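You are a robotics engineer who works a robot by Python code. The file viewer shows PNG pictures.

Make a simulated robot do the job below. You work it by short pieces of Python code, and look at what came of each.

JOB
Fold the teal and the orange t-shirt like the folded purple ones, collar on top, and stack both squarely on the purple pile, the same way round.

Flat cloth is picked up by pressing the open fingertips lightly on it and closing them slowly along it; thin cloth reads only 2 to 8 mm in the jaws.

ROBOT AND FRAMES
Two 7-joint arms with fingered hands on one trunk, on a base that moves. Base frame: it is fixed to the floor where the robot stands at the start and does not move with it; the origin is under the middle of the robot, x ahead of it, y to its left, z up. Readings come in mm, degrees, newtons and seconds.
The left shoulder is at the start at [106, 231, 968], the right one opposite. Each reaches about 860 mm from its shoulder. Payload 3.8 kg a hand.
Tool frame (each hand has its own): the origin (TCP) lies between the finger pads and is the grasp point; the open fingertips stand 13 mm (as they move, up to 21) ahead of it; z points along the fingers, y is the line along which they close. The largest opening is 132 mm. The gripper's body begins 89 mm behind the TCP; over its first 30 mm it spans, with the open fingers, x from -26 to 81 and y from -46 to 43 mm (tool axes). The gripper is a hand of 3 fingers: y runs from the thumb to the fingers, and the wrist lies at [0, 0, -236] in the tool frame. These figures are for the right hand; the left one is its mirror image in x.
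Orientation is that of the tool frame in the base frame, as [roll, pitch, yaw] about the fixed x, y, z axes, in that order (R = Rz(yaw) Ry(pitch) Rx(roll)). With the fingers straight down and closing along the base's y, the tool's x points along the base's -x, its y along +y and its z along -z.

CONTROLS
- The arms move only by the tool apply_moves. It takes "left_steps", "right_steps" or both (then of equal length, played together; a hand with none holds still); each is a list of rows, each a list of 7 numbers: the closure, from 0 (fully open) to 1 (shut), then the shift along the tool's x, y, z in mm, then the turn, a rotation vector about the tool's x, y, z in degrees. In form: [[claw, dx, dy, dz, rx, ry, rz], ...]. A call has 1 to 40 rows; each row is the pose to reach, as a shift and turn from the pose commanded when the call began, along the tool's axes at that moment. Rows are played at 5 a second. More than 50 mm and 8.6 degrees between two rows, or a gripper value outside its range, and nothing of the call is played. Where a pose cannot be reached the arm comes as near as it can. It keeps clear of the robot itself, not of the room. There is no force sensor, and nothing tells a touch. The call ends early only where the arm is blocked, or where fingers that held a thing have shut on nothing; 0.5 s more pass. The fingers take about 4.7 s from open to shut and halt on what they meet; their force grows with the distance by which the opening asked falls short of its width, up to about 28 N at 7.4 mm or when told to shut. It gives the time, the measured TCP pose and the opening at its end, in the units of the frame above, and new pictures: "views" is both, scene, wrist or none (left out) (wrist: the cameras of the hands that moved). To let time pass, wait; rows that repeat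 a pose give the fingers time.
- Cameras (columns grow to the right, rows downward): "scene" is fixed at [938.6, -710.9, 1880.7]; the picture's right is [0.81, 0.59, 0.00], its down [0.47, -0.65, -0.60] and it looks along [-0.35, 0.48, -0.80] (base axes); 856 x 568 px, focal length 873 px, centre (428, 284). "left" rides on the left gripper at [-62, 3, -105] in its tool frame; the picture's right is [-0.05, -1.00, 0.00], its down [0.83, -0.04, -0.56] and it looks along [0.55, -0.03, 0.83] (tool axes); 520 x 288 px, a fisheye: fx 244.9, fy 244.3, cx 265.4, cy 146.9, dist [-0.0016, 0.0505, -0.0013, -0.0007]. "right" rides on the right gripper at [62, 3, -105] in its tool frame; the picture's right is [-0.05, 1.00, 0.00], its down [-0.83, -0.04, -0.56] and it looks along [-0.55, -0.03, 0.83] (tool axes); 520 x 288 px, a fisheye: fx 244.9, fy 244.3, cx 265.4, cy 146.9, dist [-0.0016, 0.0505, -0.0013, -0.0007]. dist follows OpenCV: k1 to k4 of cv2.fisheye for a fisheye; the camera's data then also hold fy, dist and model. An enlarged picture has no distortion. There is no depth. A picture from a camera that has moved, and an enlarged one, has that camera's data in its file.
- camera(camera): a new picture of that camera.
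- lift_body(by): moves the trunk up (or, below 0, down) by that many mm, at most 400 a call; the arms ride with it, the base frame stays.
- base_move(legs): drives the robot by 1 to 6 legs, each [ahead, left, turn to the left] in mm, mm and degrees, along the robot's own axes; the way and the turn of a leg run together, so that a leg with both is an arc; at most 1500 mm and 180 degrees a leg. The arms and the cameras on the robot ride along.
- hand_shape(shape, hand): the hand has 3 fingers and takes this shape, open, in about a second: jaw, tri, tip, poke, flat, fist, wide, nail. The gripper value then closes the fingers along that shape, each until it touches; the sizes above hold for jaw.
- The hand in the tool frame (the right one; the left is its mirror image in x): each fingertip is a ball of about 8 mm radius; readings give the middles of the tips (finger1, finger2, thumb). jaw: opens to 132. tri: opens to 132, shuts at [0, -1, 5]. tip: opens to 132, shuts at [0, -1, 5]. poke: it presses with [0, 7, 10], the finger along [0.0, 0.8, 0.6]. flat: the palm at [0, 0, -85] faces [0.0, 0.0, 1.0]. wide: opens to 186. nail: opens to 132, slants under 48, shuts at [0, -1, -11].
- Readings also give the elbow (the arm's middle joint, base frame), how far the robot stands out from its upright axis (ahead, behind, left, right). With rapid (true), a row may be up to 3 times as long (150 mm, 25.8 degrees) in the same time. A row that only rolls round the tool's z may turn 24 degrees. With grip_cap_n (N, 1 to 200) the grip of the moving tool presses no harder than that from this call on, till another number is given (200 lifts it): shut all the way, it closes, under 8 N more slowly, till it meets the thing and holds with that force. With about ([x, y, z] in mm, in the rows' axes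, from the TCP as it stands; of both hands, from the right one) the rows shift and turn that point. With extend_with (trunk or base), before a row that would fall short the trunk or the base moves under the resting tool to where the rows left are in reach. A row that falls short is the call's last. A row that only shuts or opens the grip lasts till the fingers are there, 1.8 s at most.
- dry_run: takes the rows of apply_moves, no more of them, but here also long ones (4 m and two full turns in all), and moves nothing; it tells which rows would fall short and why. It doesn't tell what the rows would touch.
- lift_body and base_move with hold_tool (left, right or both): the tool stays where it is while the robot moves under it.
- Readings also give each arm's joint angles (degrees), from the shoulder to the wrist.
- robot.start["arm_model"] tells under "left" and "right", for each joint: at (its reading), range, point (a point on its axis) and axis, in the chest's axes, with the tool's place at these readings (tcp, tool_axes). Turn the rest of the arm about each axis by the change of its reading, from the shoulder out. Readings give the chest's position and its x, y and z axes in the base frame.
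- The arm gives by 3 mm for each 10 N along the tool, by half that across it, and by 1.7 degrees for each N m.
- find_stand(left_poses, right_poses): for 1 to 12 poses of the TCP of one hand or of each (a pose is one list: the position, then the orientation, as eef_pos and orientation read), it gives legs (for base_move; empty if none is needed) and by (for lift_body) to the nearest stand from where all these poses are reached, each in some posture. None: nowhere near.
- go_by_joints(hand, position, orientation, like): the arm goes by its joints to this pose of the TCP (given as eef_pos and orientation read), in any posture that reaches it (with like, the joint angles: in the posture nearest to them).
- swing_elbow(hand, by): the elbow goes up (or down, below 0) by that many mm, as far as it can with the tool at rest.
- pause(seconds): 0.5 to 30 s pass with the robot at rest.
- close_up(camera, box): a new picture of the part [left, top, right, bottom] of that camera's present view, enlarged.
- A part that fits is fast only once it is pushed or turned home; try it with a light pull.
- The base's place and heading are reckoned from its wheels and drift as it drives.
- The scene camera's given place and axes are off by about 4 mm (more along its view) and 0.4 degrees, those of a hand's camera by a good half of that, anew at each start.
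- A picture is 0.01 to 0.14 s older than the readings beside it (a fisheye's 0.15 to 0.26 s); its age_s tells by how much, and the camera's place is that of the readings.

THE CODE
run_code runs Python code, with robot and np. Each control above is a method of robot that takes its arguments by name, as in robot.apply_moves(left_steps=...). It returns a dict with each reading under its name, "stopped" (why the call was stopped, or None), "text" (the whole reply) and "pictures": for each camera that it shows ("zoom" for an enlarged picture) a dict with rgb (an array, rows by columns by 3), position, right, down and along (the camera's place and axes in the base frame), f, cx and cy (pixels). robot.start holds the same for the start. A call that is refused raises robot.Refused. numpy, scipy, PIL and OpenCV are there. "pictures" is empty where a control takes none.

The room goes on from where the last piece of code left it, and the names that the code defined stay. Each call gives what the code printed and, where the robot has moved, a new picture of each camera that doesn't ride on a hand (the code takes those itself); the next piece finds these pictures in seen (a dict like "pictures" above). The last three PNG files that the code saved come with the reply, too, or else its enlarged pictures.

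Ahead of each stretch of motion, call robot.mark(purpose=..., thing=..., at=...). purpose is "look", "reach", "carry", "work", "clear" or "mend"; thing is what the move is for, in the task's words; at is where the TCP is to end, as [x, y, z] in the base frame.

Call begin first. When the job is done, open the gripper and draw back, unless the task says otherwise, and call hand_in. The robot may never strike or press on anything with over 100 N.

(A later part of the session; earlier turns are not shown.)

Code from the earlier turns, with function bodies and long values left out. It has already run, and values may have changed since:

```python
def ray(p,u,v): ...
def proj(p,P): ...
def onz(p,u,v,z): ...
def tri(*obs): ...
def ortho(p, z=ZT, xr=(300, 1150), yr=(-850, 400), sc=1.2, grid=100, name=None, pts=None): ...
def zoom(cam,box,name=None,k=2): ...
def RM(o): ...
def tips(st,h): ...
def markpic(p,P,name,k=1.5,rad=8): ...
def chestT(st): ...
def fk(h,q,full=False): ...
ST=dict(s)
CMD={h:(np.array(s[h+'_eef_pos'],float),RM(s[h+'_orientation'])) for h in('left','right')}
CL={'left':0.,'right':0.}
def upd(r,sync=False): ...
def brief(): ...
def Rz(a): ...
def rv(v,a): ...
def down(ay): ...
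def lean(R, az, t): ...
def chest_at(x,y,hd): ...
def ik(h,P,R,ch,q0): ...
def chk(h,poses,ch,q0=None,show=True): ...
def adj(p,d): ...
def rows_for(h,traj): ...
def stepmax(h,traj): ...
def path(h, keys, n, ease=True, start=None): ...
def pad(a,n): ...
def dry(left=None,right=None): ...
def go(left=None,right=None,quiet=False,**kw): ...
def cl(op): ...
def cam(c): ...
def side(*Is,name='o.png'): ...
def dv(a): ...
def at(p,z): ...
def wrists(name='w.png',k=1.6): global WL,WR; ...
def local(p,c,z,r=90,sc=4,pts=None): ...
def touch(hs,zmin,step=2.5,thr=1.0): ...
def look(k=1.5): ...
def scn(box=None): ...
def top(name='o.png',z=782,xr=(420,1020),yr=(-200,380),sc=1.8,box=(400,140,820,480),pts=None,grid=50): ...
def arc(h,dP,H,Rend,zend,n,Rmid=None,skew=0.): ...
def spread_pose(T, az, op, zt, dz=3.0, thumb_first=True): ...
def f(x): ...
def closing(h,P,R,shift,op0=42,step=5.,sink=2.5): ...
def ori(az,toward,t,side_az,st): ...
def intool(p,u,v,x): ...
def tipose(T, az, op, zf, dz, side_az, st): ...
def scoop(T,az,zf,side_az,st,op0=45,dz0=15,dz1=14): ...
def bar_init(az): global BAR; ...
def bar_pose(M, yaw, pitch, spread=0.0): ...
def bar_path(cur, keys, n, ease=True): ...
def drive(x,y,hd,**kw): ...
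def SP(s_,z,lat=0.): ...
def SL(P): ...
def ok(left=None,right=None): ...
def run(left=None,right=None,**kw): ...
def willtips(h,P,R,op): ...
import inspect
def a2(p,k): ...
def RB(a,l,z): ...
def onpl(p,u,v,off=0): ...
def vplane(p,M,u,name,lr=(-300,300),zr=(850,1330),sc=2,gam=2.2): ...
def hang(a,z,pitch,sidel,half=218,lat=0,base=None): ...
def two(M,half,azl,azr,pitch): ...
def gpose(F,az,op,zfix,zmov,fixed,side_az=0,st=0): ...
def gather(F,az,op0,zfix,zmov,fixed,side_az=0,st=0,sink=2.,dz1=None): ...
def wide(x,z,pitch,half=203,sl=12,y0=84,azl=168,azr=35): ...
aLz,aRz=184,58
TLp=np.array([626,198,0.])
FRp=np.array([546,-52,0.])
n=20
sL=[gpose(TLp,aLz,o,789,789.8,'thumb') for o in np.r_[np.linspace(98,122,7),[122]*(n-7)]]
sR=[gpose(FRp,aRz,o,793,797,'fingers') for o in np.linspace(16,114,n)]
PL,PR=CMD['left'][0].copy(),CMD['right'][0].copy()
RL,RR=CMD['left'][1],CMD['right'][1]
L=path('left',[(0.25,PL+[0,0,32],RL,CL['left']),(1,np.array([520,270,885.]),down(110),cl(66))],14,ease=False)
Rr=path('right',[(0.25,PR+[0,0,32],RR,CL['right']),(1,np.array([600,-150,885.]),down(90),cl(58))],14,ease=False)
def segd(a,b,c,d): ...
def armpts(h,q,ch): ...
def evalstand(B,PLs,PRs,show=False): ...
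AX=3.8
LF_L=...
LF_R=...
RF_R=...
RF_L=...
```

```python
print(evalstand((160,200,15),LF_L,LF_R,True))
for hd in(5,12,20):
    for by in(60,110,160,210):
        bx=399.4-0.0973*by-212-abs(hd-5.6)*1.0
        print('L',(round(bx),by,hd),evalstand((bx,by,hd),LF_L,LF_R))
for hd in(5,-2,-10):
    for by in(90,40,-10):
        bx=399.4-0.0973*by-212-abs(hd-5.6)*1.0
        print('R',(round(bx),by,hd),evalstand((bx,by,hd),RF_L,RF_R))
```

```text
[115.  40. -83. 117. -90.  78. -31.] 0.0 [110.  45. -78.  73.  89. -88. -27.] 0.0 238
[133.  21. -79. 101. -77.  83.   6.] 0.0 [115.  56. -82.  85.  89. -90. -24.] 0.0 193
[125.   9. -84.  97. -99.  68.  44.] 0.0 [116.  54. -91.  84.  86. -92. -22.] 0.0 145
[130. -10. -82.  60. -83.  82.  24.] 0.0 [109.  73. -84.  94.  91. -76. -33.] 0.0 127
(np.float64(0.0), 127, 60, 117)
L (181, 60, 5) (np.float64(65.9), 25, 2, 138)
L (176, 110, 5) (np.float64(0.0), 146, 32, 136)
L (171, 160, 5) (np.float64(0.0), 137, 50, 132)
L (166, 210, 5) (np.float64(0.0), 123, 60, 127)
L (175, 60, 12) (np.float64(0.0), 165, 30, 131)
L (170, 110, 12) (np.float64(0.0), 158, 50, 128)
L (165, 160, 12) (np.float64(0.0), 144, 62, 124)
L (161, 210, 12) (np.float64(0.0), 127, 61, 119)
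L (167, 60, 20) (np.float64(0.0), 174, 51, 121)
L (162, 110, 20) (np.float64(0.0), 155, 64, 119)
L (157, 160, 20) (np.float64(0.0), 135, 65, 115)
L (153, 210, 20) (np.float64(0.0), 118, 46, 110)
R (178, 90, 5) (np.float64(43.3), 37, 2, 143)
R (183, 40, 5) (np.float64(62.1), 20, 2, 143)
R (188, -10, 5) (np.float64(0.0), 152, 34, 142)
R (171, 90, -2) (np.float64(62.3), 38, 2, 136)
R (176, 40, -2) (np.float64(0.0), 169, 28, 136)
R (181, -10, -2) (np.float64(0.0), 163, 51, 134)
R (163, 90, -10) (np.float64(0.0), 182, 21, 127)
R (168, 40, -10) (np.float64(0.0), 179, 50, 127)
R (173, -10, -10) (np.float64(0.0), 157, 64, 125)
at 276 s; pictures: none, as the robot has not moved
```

```python
robot.mark(purpose='reach',thing='orange t-shirt (left cuff and left hem corner)',at=[775,238,798])
drive(165,95,14,hold_tool='left')
upd(robot.camera(camera='scene'),True)
gL=np.array([524,270,0.]);gR=np.array([779,236,0.]);aLz,aRz=62,94
RL=lean(down(aLz),aLz+180,4);RR=ori(aRz,aRz+180,4,25,4)
L=path('left',[(0.7,at(gL+[0,-2,0],855),lean(down(70),250,3),cl(44)),(1,at(gL,828),RL,cl(40))],12)
Rr=path('right',[(0.7,at(gR+[-6,-40,0],862),RR,cl(42)),(1,at(gR,830),RR,cl(40))],12)
run(L,Rr)
wrists();side(local(WL,gL,785,pts=tips(ST,'left')),local(WR,gR,787,pts=tips(ST,'right')))
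```

```text
left [518.9, 269.8, 885.4] err [0. 0. 0.] ori [-179.8, -0.1, -159.7] open 65.9 q [120.0, 60.1, -76.7, 125.6, -79.1, 85.6, 8.4] tips [[-12.3, 41.3, 4.7], [11.3, 41.1, 4.8], [0.9, -43.4, 4.0]]
right [733.5, -8.9, 884.8] err [0. 0. 0.] ori [180.0, -0.1, -171.0] open 57.8 q [106.6, 73.0, -67.8, 100.3, 96.6, -92.7, -32.8] tips [[12.5, 37.2, 4.9], [-12.1, 36.7, 5.5], [-0.4, -37.9, 4.3]]
t 278.9 stopped None base [162.5, 95.2, 13.8] chest [204.4, 104.7, 1065.3] [0.8601, 0.2127, -0.4636]
left [524.2, 270.4, 827.9] err [ 0.2  0.4 -0.1] ori [-175.9, 0.0, 152.0] open 38.8 q [110.7, 59.3, -77.4, 124.2, -85.9, 81.2, -42.7] tips [[-11.8, 27.2, 5.1], [12.5, 28.0, 5.4], [-0.3, -28.5, 3.2]]
right [778.5, 235.9, 829.7] err [-0.5 -0.1 -0.3] ori [-177.4, 3.5, -176.0] open 40.0 q [115.2, 26.4, -74.1, 53.8, 84.7, -90.4, -27.9] tips [[12.0, 28.5, 5.1], [-11.7, 28.2, 5.0], [-0.1, -28.6, 4.9]]
t 281.8 stopped None base [162.6, 95.3, 13.8] chest [204.7, 105.0, 1065.3] [0.86, 0.2127, -0.4639]
at 282 s; pictures: scene, w.png, o.png
```

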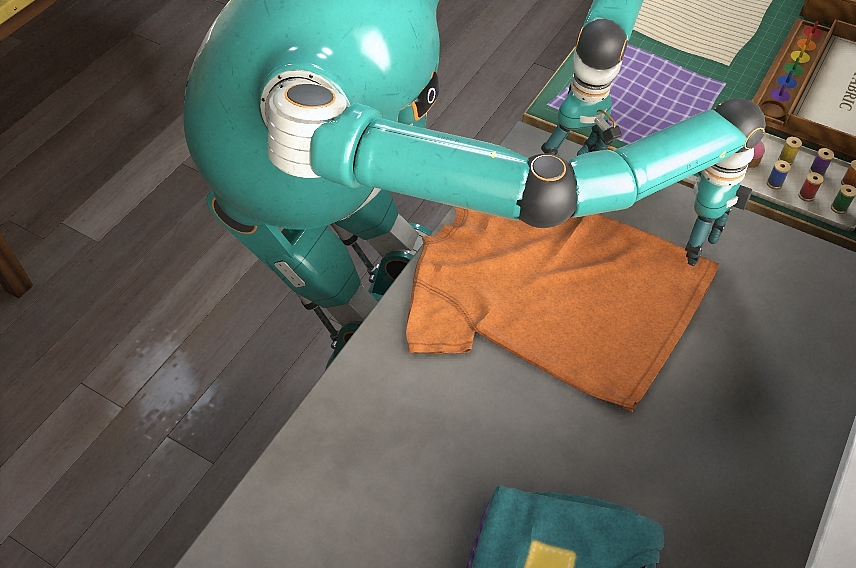

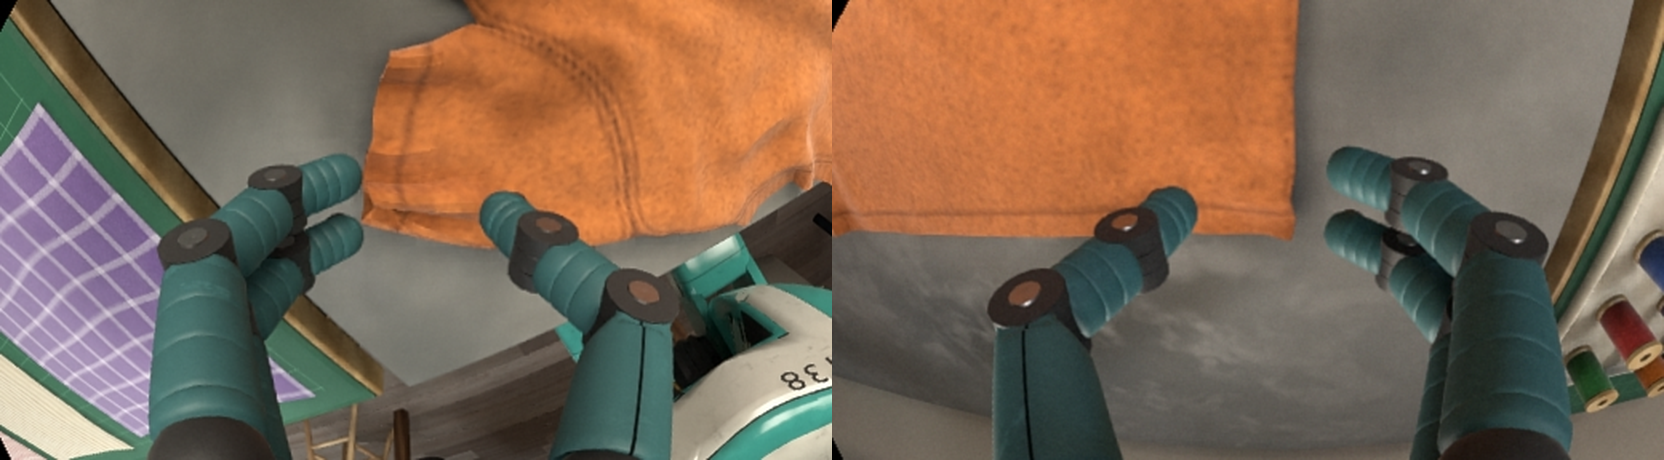

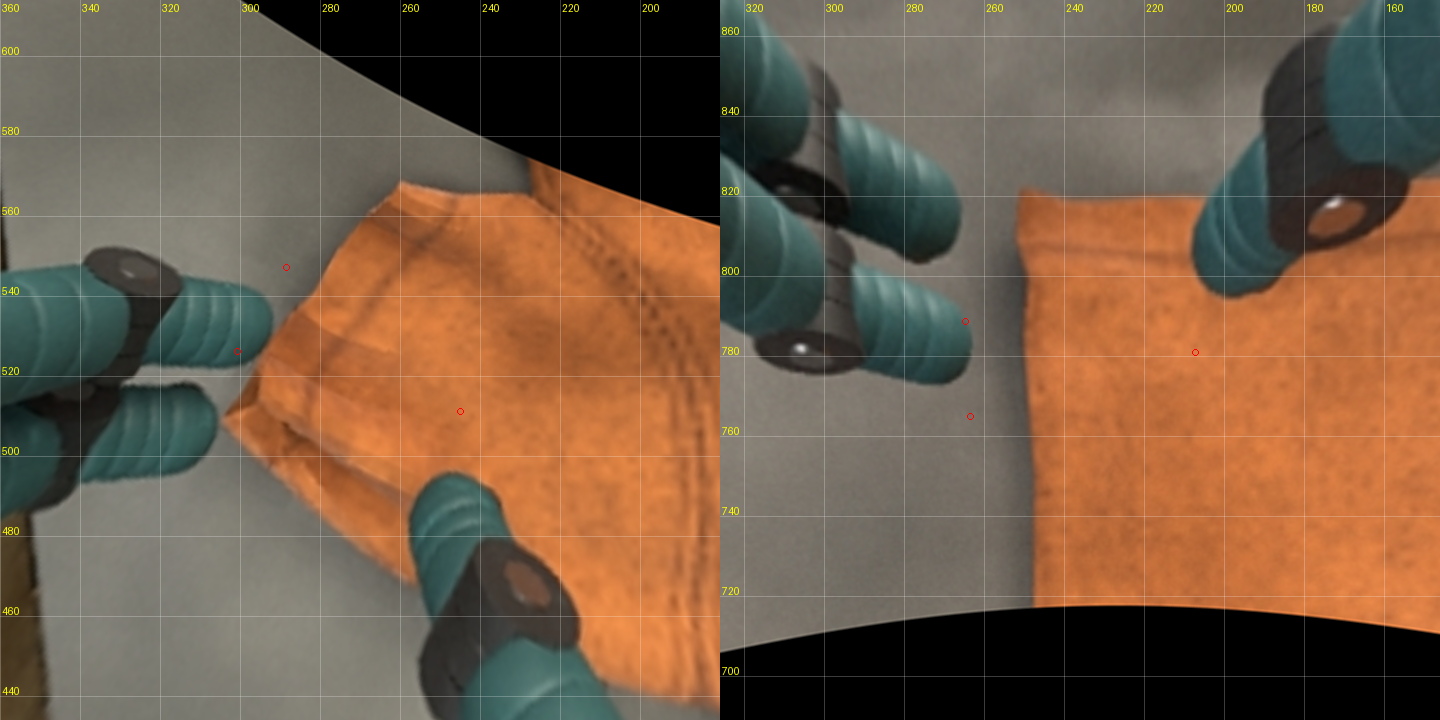

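```python
aLz,aRz=58,93
FL=np.array([510,248,0.]);FR=np.array([795,203,0.])
pL=gpose(FL,aLz,42,790.5,787,'thumb');pR=gpose(FR,aRz,42,794,790.5,'thumb',20,2)
print(willtips('left',pL[0],pL[1],42).round(1),willtips('right',pR[0],pR[1],42).round(1))
run(path('left',[(0.5,pL[0]+[0,0,20],pL[1],pL[2]),(1,)+pL],6),path('right',[(0.5,pR[0]+[0,0,20],pR[1],pR[2]),(1,)+pR],6))
print(tips(ST,'left').round(1),tips(ST,'right').round(1));look()
```

```text
[[530.9 304.1 787. ]
 [551.3 291.4 787. ]
 [510.  248.  790.5]] [[780.1 261.  790.7]
 [804.  262.3 791.5]
 [795.  203.  794. ]]
left [526.0, 273.9, 794.5] err [0.3 0.8 1.3] ori [-177.7, -0.2, 148.1] open 41.4 q [107.7, 57.4, -80.1, 123.5, -91.7, 80.4, -45.7] tips [[-11.8, 27.2, 5.1], [11.5, 29.1, 5.1], [-0.2, -30.3, 4.3]]
right [793.3, 233.2, 798.9] err [-0.1  0.7  1.9] ori [-178.1, 2.0, -177.0] open 41.7 q [112.9, 23.3, -73.8, 45.2, 84.1, -88.0, -33.0] tips [[12.0, 28.5, 5.1], [-12.7, 28.4, 4.5], [0.0, -30.0, 3.7]]
t 283.3 stopped None base [162.6, 95.3, 13.8] chest [204.2, 105.0, 1065.4] [0.8603, 0.2128, -0.4633]
[[550.3 290.6 788.3]
 [531.5 304.5 788.3]
 [510.1 248.  791.4]] [[780.1 260.9 792.4]
 [804.7 262.1 793.9]
 [795.  203.1 796.2]]
at 283 s; pictures: scene, w.png
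```

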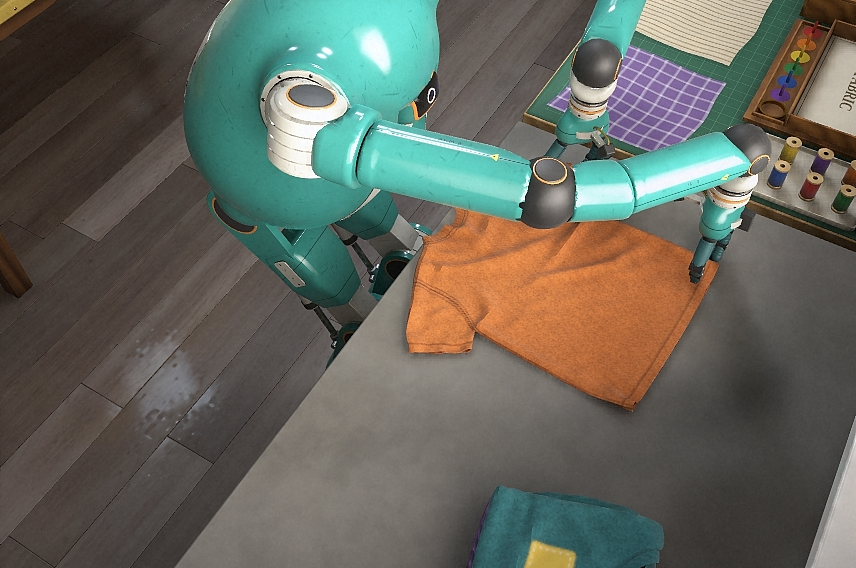

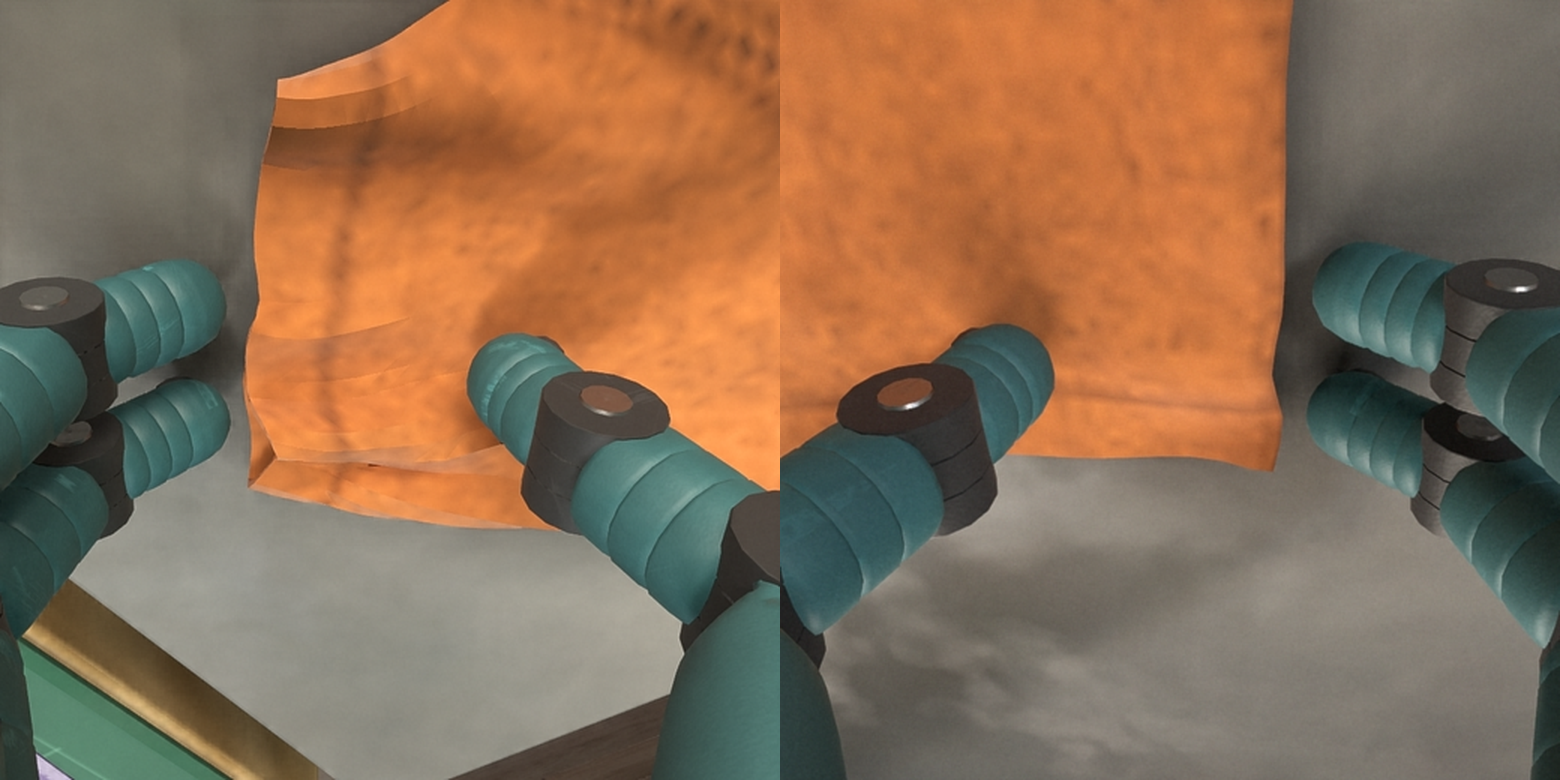

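```python
run(closing('left',pL[0],pL[1],dv(aLz+180)*17,42,sink=2),closing('right',pR[0]+[0,0,0.5],pR[1],dv(aRz+180)*17,42,sink=2))
look();p=top(xr=(340,900),yr=(-220,400),sc=1.8,box=(370,130,760,430))
```

```text
left [517.2, 259.2, 793.5] err [0.6 0.6 2.3] ori [-177.7, -0.2, 148.2] open 3.4 q [108.0, 55.2, -80.1, 124.7, -92.2, 80.8, -42.2] tips [[-12.4, 0.9, 1.2], [12.2, 8.6, 3.9], [-0.6, -0.7, -0.6]]
right [793.9, 215.9, 796.2] err [-0.3  0.4  0.7] ori [-178.2, 1.9, -177.0] open 6.2 q [112.4, 27.4, -75.7, 50.8, 86.0, -87.1, -31.5] tips [[11.9, 6.6, 3.1], [-12.7, 7.3, 3.6], [0.0, -3.3, 0.1]]
t 285.8 stopped None base [162.6, 95.3, 13.8] chest [204.4, 105.1, 1064.9] [0.8599, 0.2126, -0.4641]
at 286 s; pictures: scene, w.png, o.png
```

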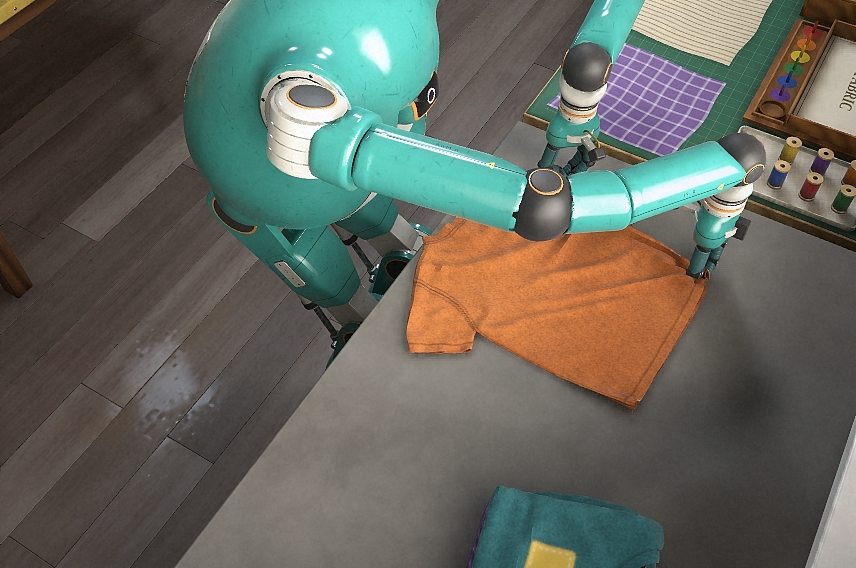

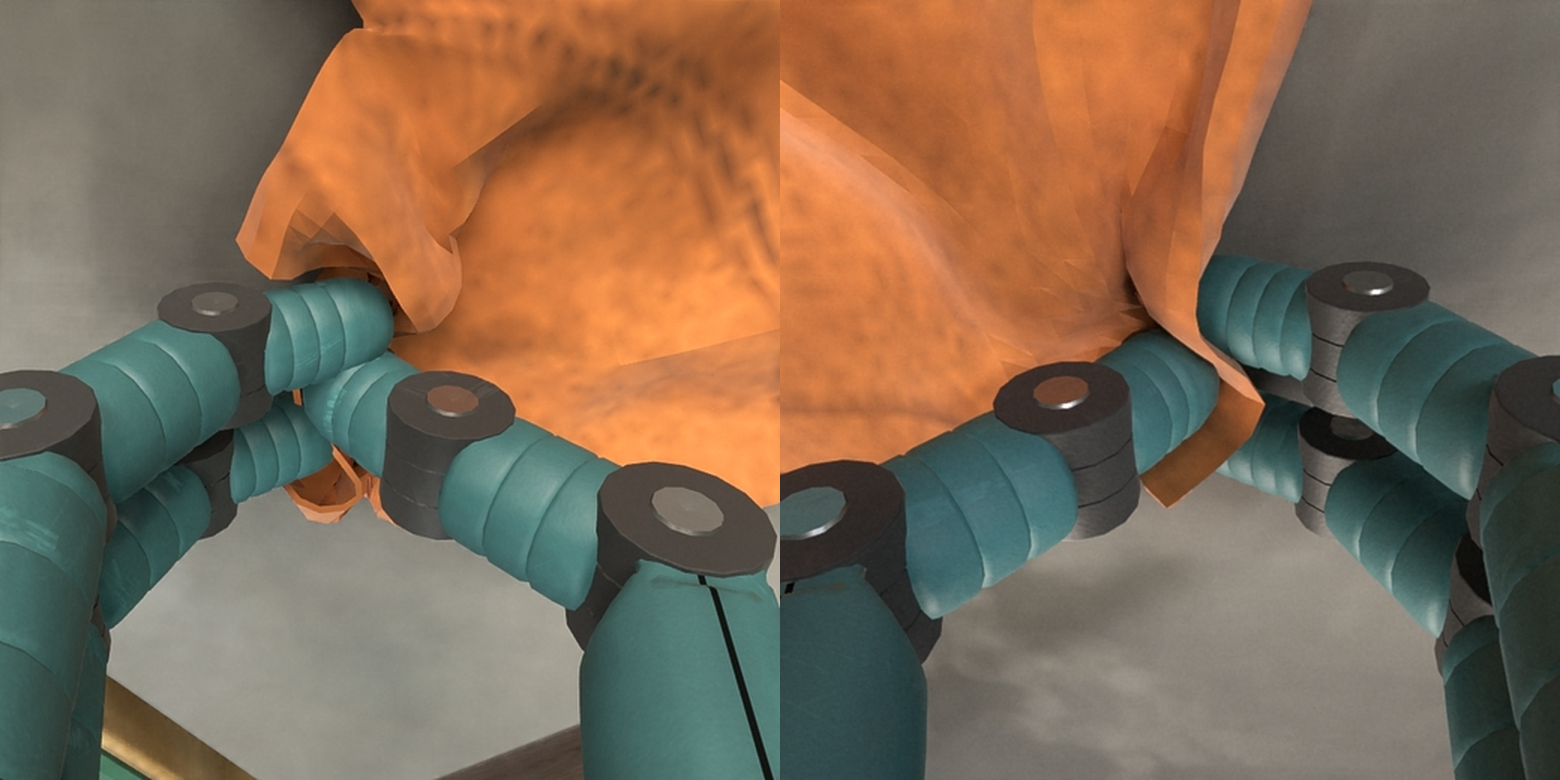

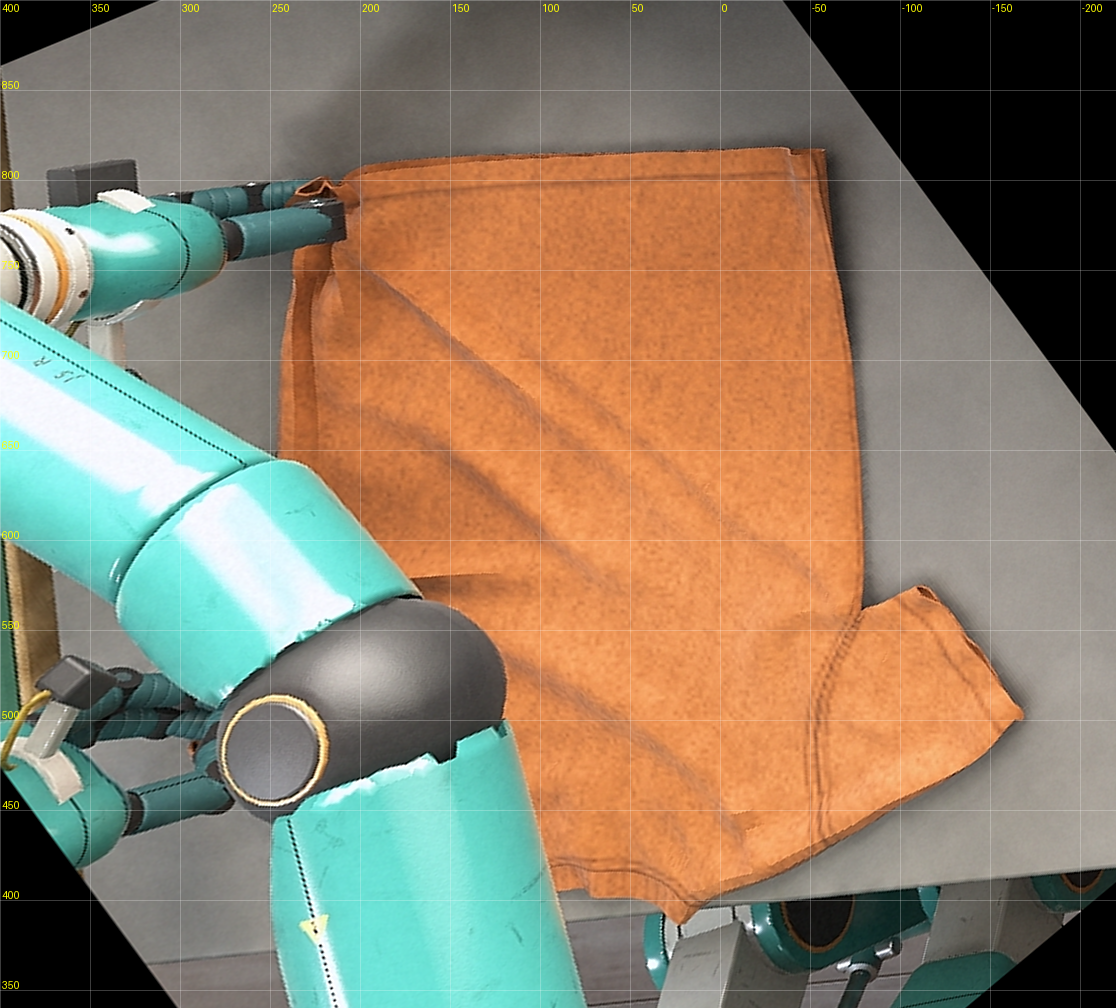

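```python
fd=AX-90
aL=arc('left',dv(fd)*218,92,lean(down(124),fd,20),809,19)
aR=arc('right',dv(fd)*84,44,ori(94,fd,18,20,2),809,19)
robot.mark(purpose='work',thing='orange t-shirt (fold the left side in)',at=[float(v) for v in aL[-1][0]])
print(ok(aL,aR))
run(aL[:6],aR[:6])
look(1.2)
```

```text
True
left [519.5, 212.8, 867.9] err [-0.2 -0.   0. ] ori [-172.2, -1.1, 166.3] open 0.0 q [115.4, 52.8, -73.6, 121.9, -79.7, 81.8, -23.0] tips [[-11.7, -1.1, 0.3], [12.2, 8.6, 3.9], [0.2, 0.1, -0.5]]
right [795.1, 198.0, 833.6] err [-0.3  0.2 -0. ] ori [-173.6, 1.7, -176.9] open 5.7 q [116.0, 28.5, -75.8, 51.0, 86.1, -93.7, -31.7] tips [[11.9, 6.6, 3.1], [-12.7, 7.3, 3.6], [0.0, -3.3, 0.1]]
t 287.5 stopped None base [162.6, 95.3, 13.8] chest [204.8, 105.1, 1064.3] [0.8594, 0.2125, -0.4651]
at 288 s; pictures: scene, w.png
```

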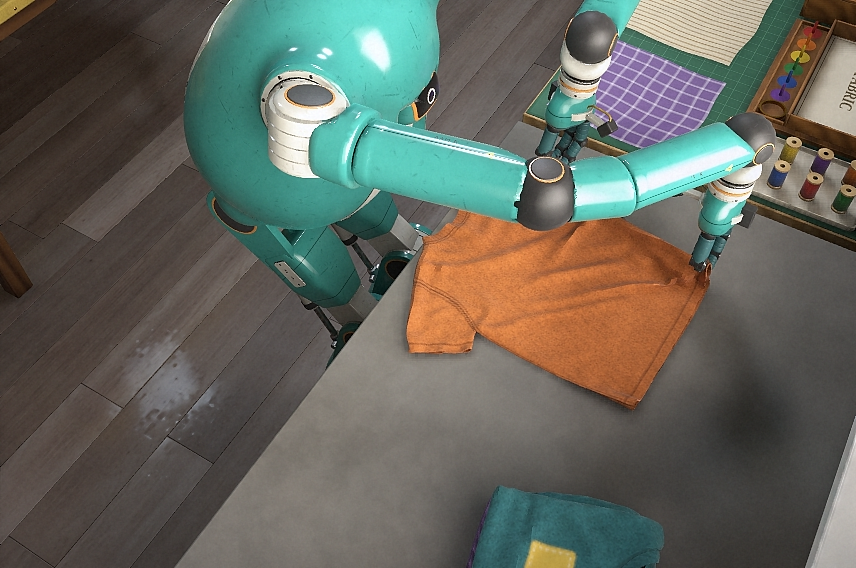

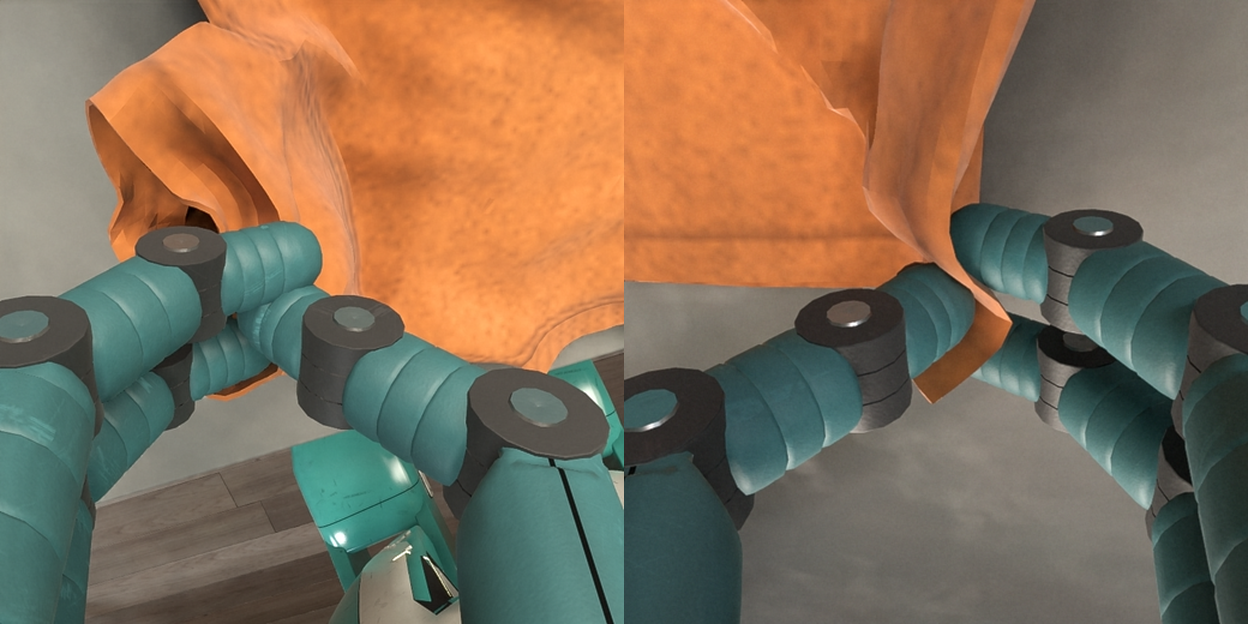

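```python
run(aL[6:],aR[6:])
wrists();p=top(xr=(340,900),yr=(-220,400),sc=1.8,box=(370,130,760,430))
side(ortho(WL,790,(380,700),(-20,260),2.5,grid=20),ortho(WR,790,(580,860),(20,260),2.8,grid=20),name='o2.png')
```

```text
left [531.4, 42.0, 808.9] err [ 0.3  0.9 -0.1] ori [-162.6, -9.9, -147.7] open 0.0 q [114.1, 29.4, -80.9, 110.7, -95.6, 64.3, 36.7] tips [[-12.0, -1.4, 1.8], [12.3, 5.6, 4.5], [0.2, 0.1, -0.5]]
right [800.4, 131.9, 808.8] err [ 0.6  0.2 -0.2] ori [-162.5, 1.7, -176.1] open 5.6 q [113.3, 31.7, -80.0, 55.3, 81.7, -98.3, -32.0] tips [[11.9, 6.6, 3.1], [-12.7, 7.3, 3.6], [0.0, -3.3, 0.1]]
t 291.3 stopped None base [162.6, 95.3, 13.8] chest [204.5, 105.2, 1066.1] [0.8607, 0.2128, -0.4625]
at 291 s; pictures: scene, w.png, o.png, o2.png
```

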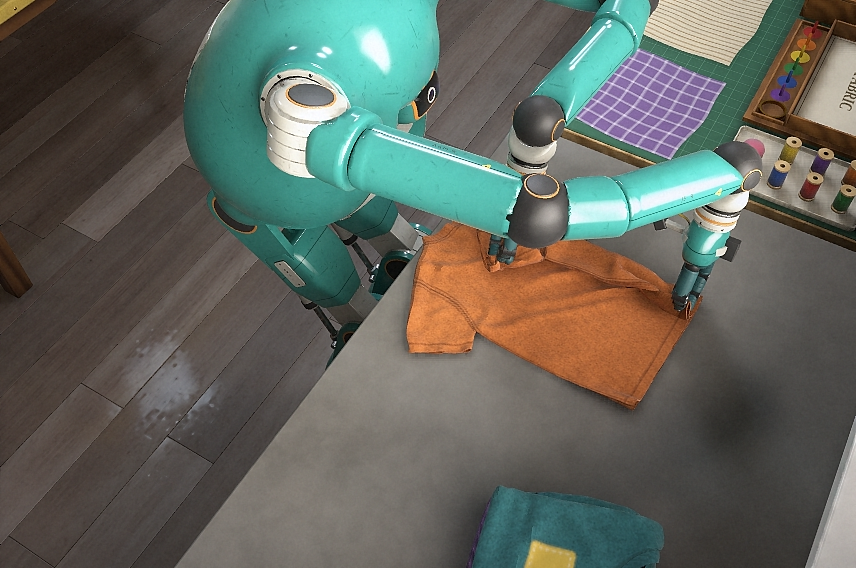

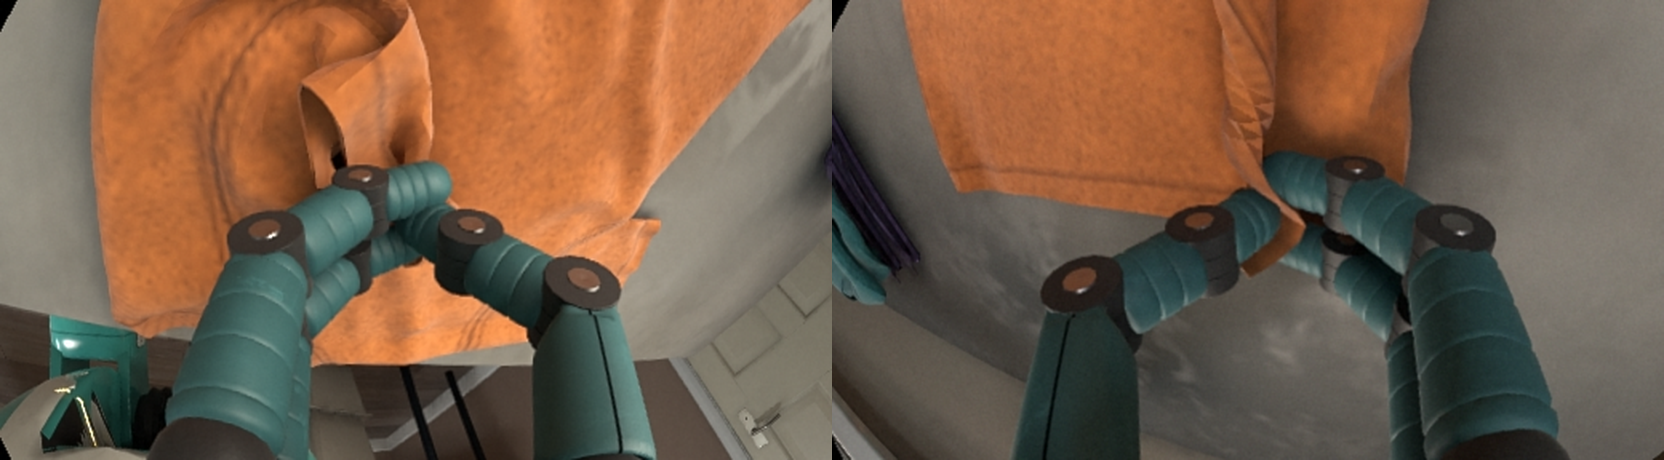

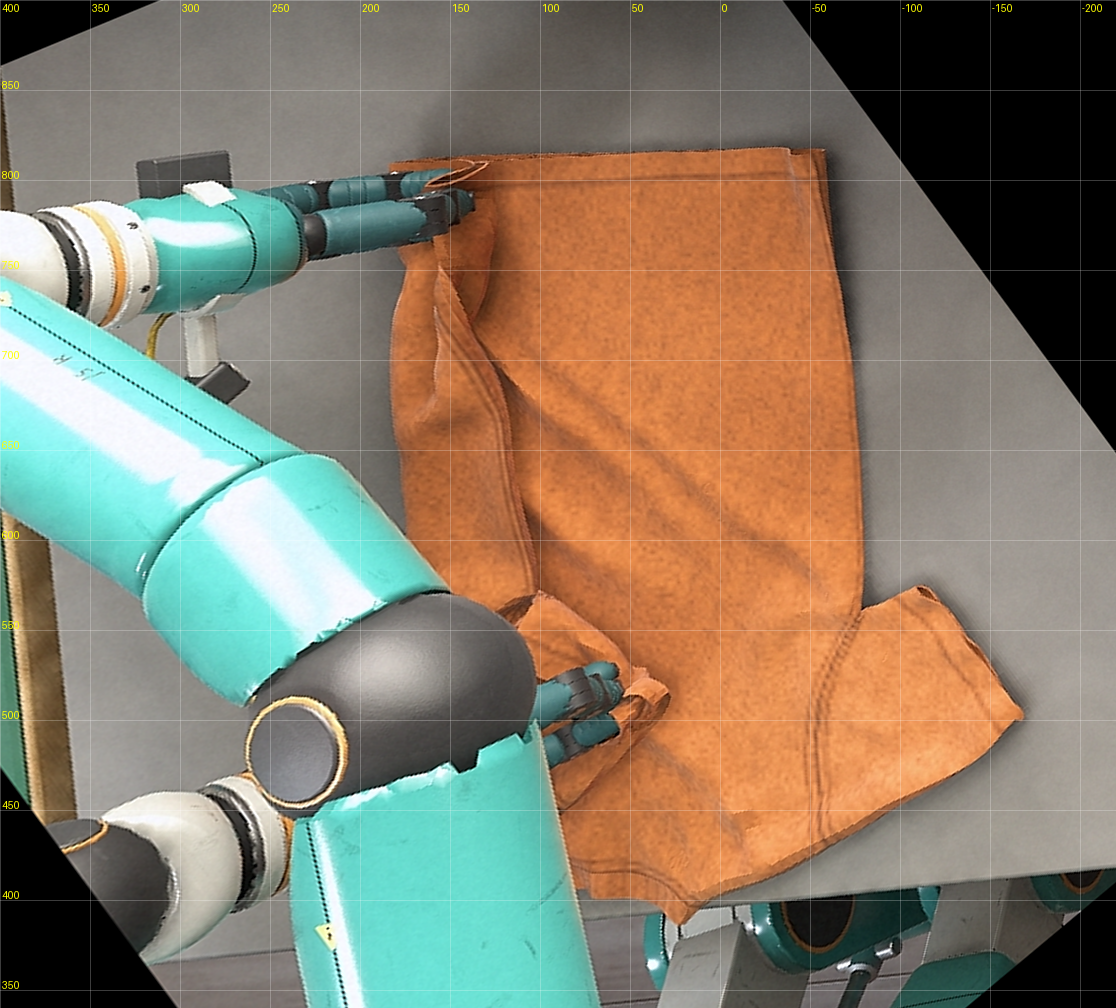

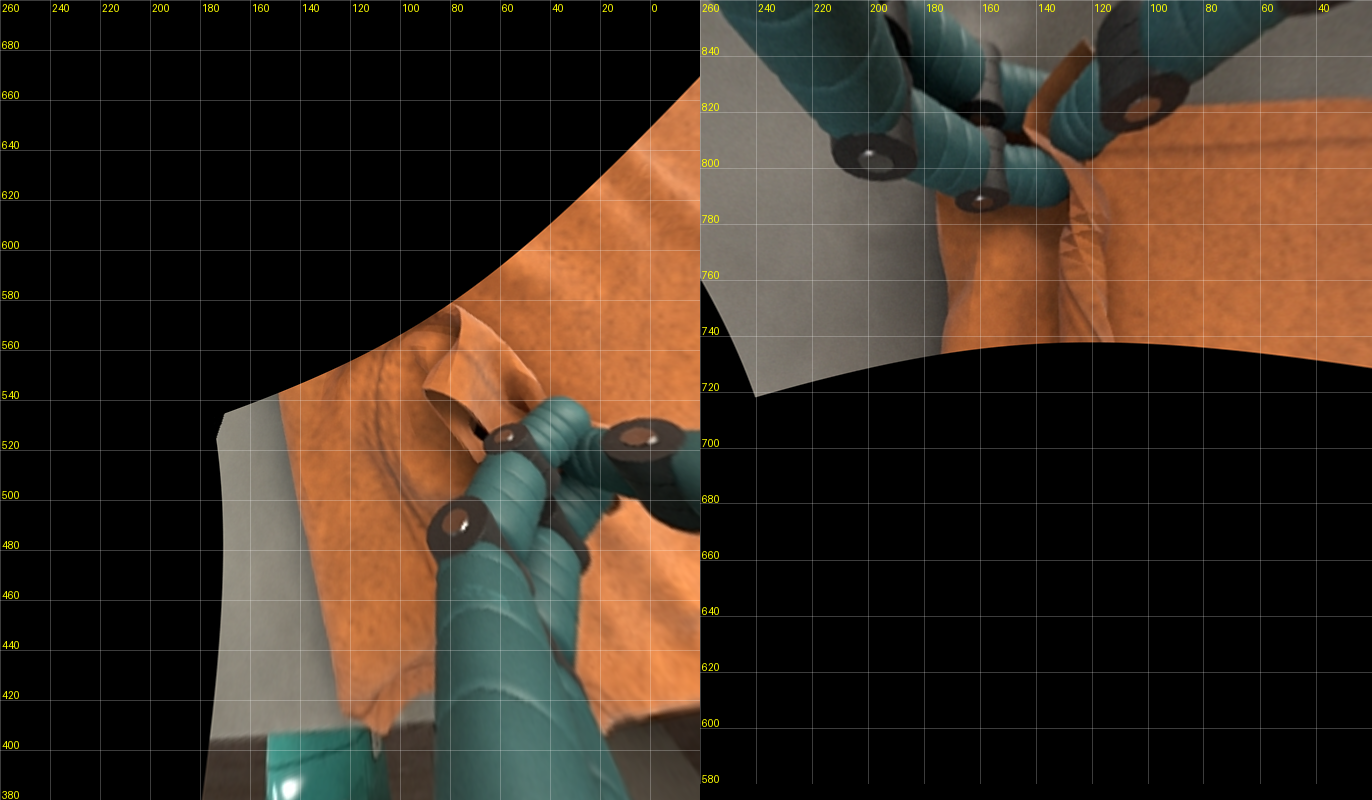

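```python
PL,PR=CMD['left'][0].copy(),CMD['right'][0].copy();RLe,RRe=CMD['left'][1],CMD['right'][1]
L=path('left',[(0.27,(526,115,868),lean(down(108),fd,12),1),(0.52,(519,218,866),lean(down(85),fd,4),1),(0.78,(518,135,866),lean(down(104),fd,12),1),(1,(518,74,811),lean(down(118),fd,20),1)],22,ease=False)
Rr=path('right',[(0.27,(798,148,828),ori(94,fd,13,20,2),1),(0.52,(796,178,834),ori(94,fd,7,20,2),1),(0.78,(798,152,829),ori(94,fd,13,20,2),1),(1,(800,130,808),RRe,1)],22,ease=False)
print(max(np.linalg.norm(a[0]-b[0]) for a,b in zip(L,Rr)))
robot.mark(purpose='mend',thing='orange t-shirt (set the left fold wider at the shoulder)',at=[518,74,811])
run(L,Rr)
wrists();p=top(xr=(340,900),yr=(-220,400),sc=1.8,box=(370,130,760,430))
side(ortho(WL,790,(380,700),(-20,260),2.5,grid=20),ortho(WR,790,(580,860),(20,260),2.8,grid=20),name='o2.png')
```

```text
287.52217305800957
left [518.4, 74.2, 810.6] err [ 0.4  0.2 -0.4] ori [-161.5, -7.9, -153.5] open 0.0 q [112.3, 35.2, -80.0, 117.5, -96.7, 64.9, 31.5] tips [[-12.0, -1.4, 1.8], [12.3, 5.6, 4.5], [-0.4, 0.0, -0.5]]
right [799.9, 130.1, 807.9] err [-0.1  0.1 -0.1] ori [-162.7, 1.7, -176.1] open 5.6 q [113.3, 32.4, -80.3, 56.2, 82.1, -98.0, -31.7] tips [[11.9, 6.6, 3.1], [-12.7, 7.3, 3.6], [0.0, -3.3, 0.1]]
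t 296.3 stopped None base [162.6, 95.3, 13.8] chest [204.7, 105.2, 1065.6] [0.8603, 0.2127, -0.4634]
at 296 s; pictures: scene, w.png, o.png, o2.png
```

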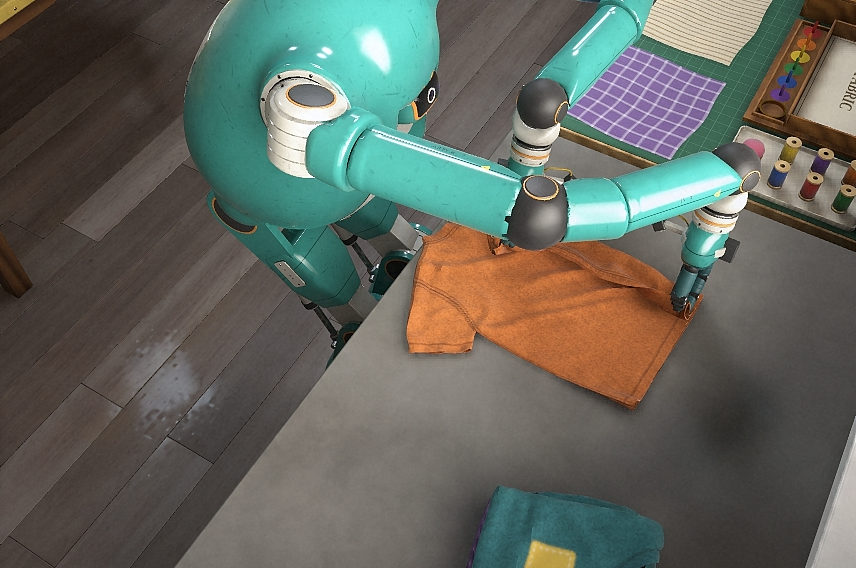

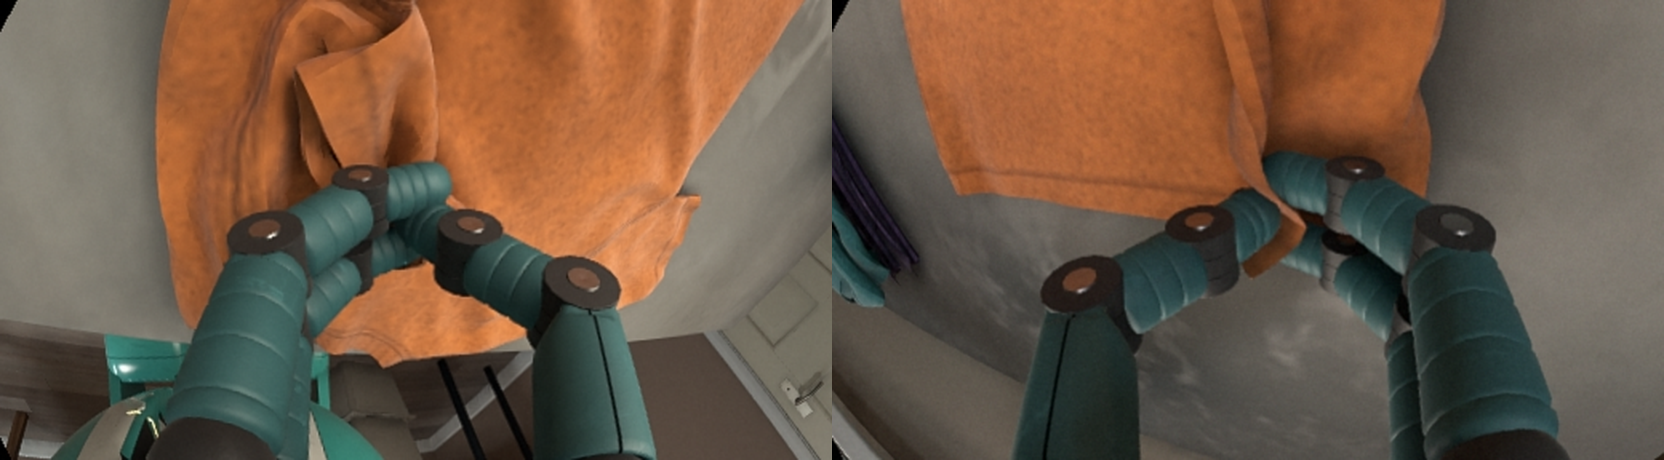

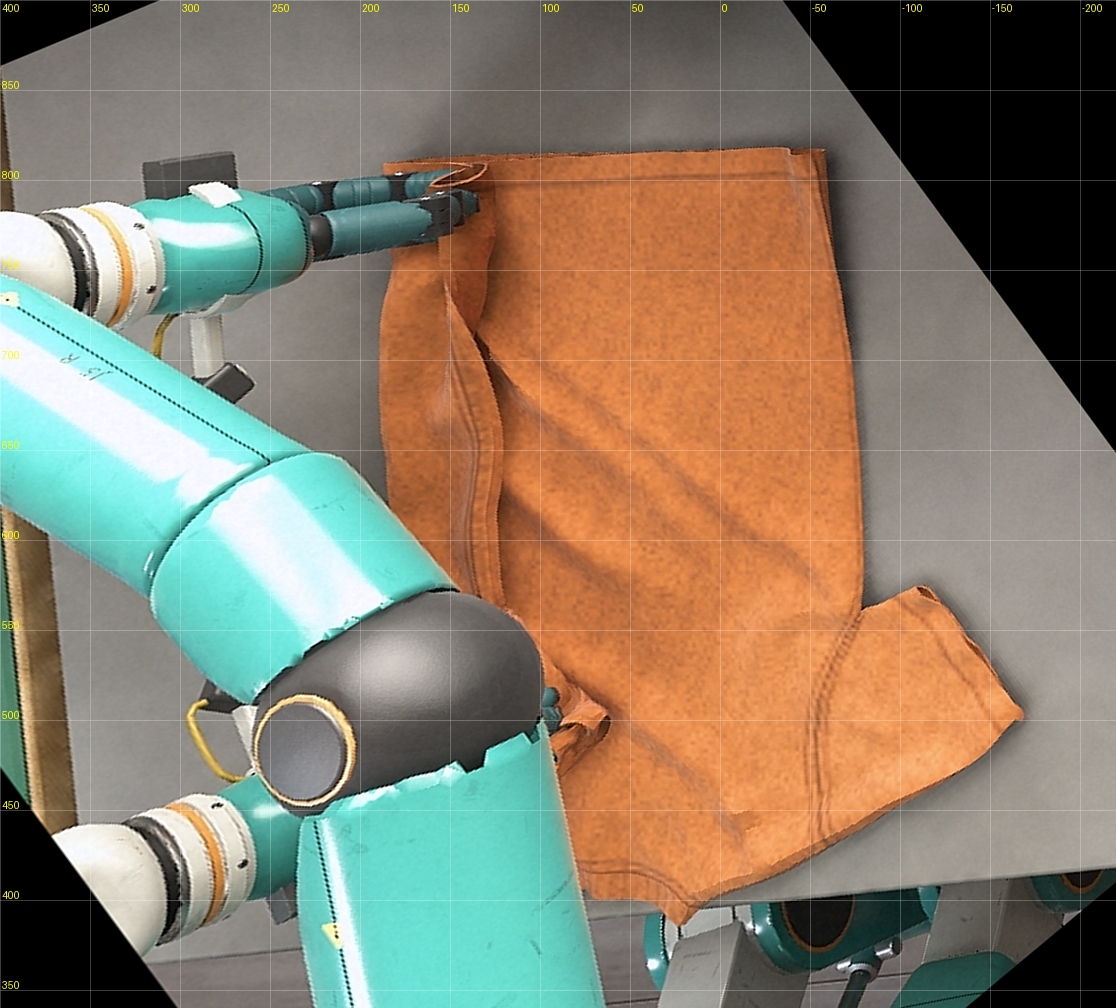

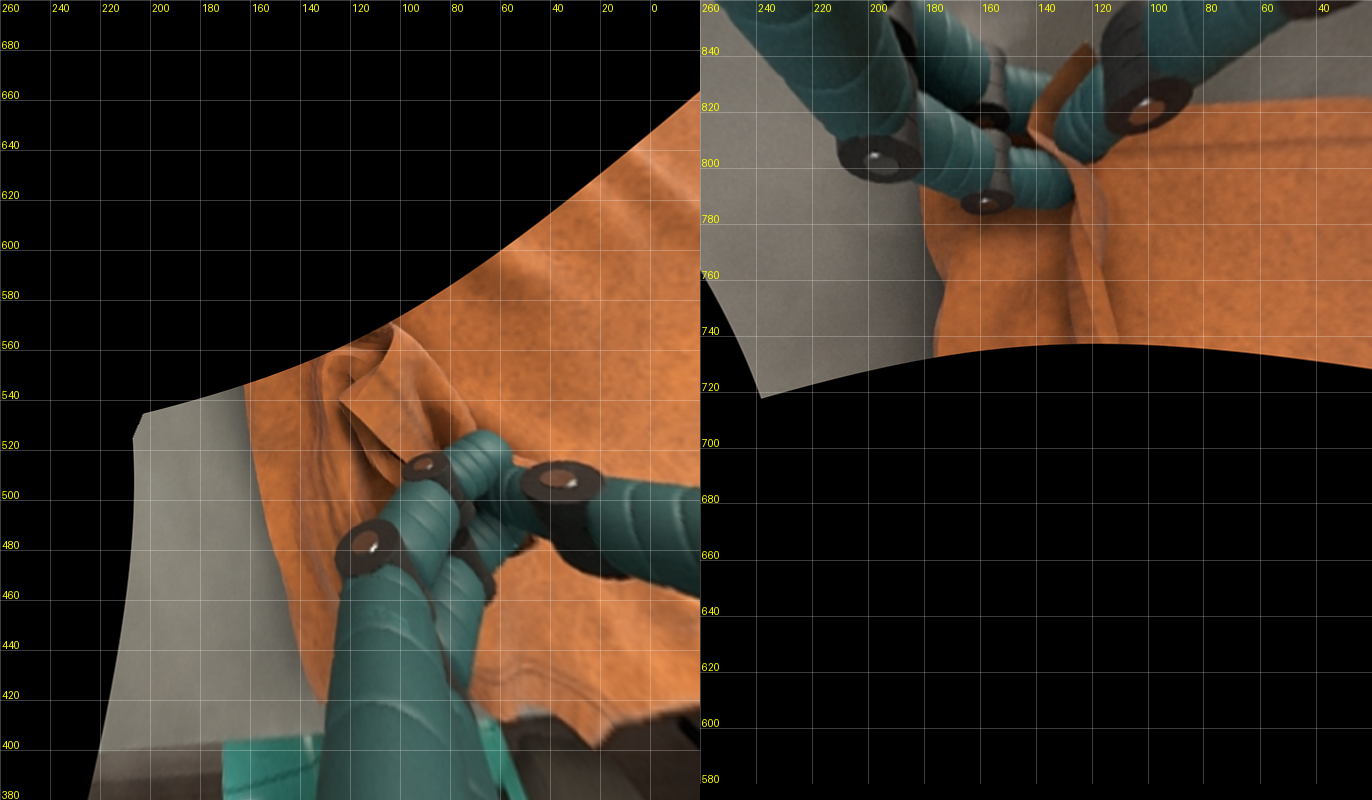

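```python
PL,PR=CMD['left'][0].copy(),CMD['right'][0].copy();dl=dv(-66);dr=dv(fd)
CL['left']=cl(4);CL['right']=cl(6)
L=path('left',[(0.33,at(PL+dl*12,810),lean(down(118),fd,19),cl(22)),(0.7,at(PL+dl*50,810.5),lean(down(118),fd,18),cl(24)),(1,at(PL+dl*38,866),lean(down(116),fd,18),cl(30))],15,ease=False)
Rr=path('right',[(0.33,at(PR+dr*15,807.5),ori(94,fd,7,20,2),cl(22)),(0.7,at(PR+dr*55,807),ori(94,fd,1,20,2),cl(24)),(1,at(PR+dr*70-dv(AX)*10,862),ori(94,fd,1,20,2),cl(30))],15,ease=False)
print(evalstand((162.6,95.3,13.8),L[2::3],Rr[2::3],True))
robot.mark(purpose='clear',thing='orange t-shirt (left flap)',at=[float(v) for v in L[-1][0]])
run(L,Rr)
wrists();p=top(xr=(340,900),yr=(-220,400),sc=1.8,box=(370,130,760,430))
```

```text
[114.  34. -80. 116. -96.  65.  32.] 0.0 [114.  39. -81.  64.  87. -92. -30.] 0.0 222
[115.  32. -81. 114. -95.  66.  32.] 0.0 [113.  45. -81.  70.  90. -87. -31.] 0.0 231
[116.  27. -81. 108. -94.  66.  31.] 0.0 [111.  51. -81.  75.  92. -84. -32.] 0.0 227
[118.  26. -80. 107. -93.  67.  30.] 0.0 [111.  55. -81.  78.  93. -83. -33.] 0.0 232
[121.  30. -77. 110. -87.  69.  29.] 0.0 [116.  59. -81.  81.  96. -86. -32.] 0.0 240
(np.float64(0.0), 222, 64, 116)
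left [533.7, 39.5, 866.3] err [0.2 0.2 0.3] ori [-163.3, -6.6, -155.1] open 28.6 q [119.7, 29.4, -75.7, 109.4, -88.1, 70.5, 28.3] tips [[-12.1, 22.5, 4.9], [12.5, 23.5, 6.0], [0.1, -24.0, 4.5]]
right [794.8, 59.9, 861.9] err [ 0.1  0.4 -0.1] ori [-179.3, 2.0, -176.1] open 29.7 q [109.7, 57.2, -71.7, 80.7, 90.8, -91.0, -31.9] tips [[11.8, 23.8, 5.5], [-11.7, 22.9, 5.1], [0.5, -23.9, 4.8]]
t 299.9 stopped None base [162.6, 95.3, 13.8] chest [204.7, 104.9, 1066.1] [0.8607, 0.2129, -0.4625]
at 300 s; pictures: scene, w.png, o.png
```

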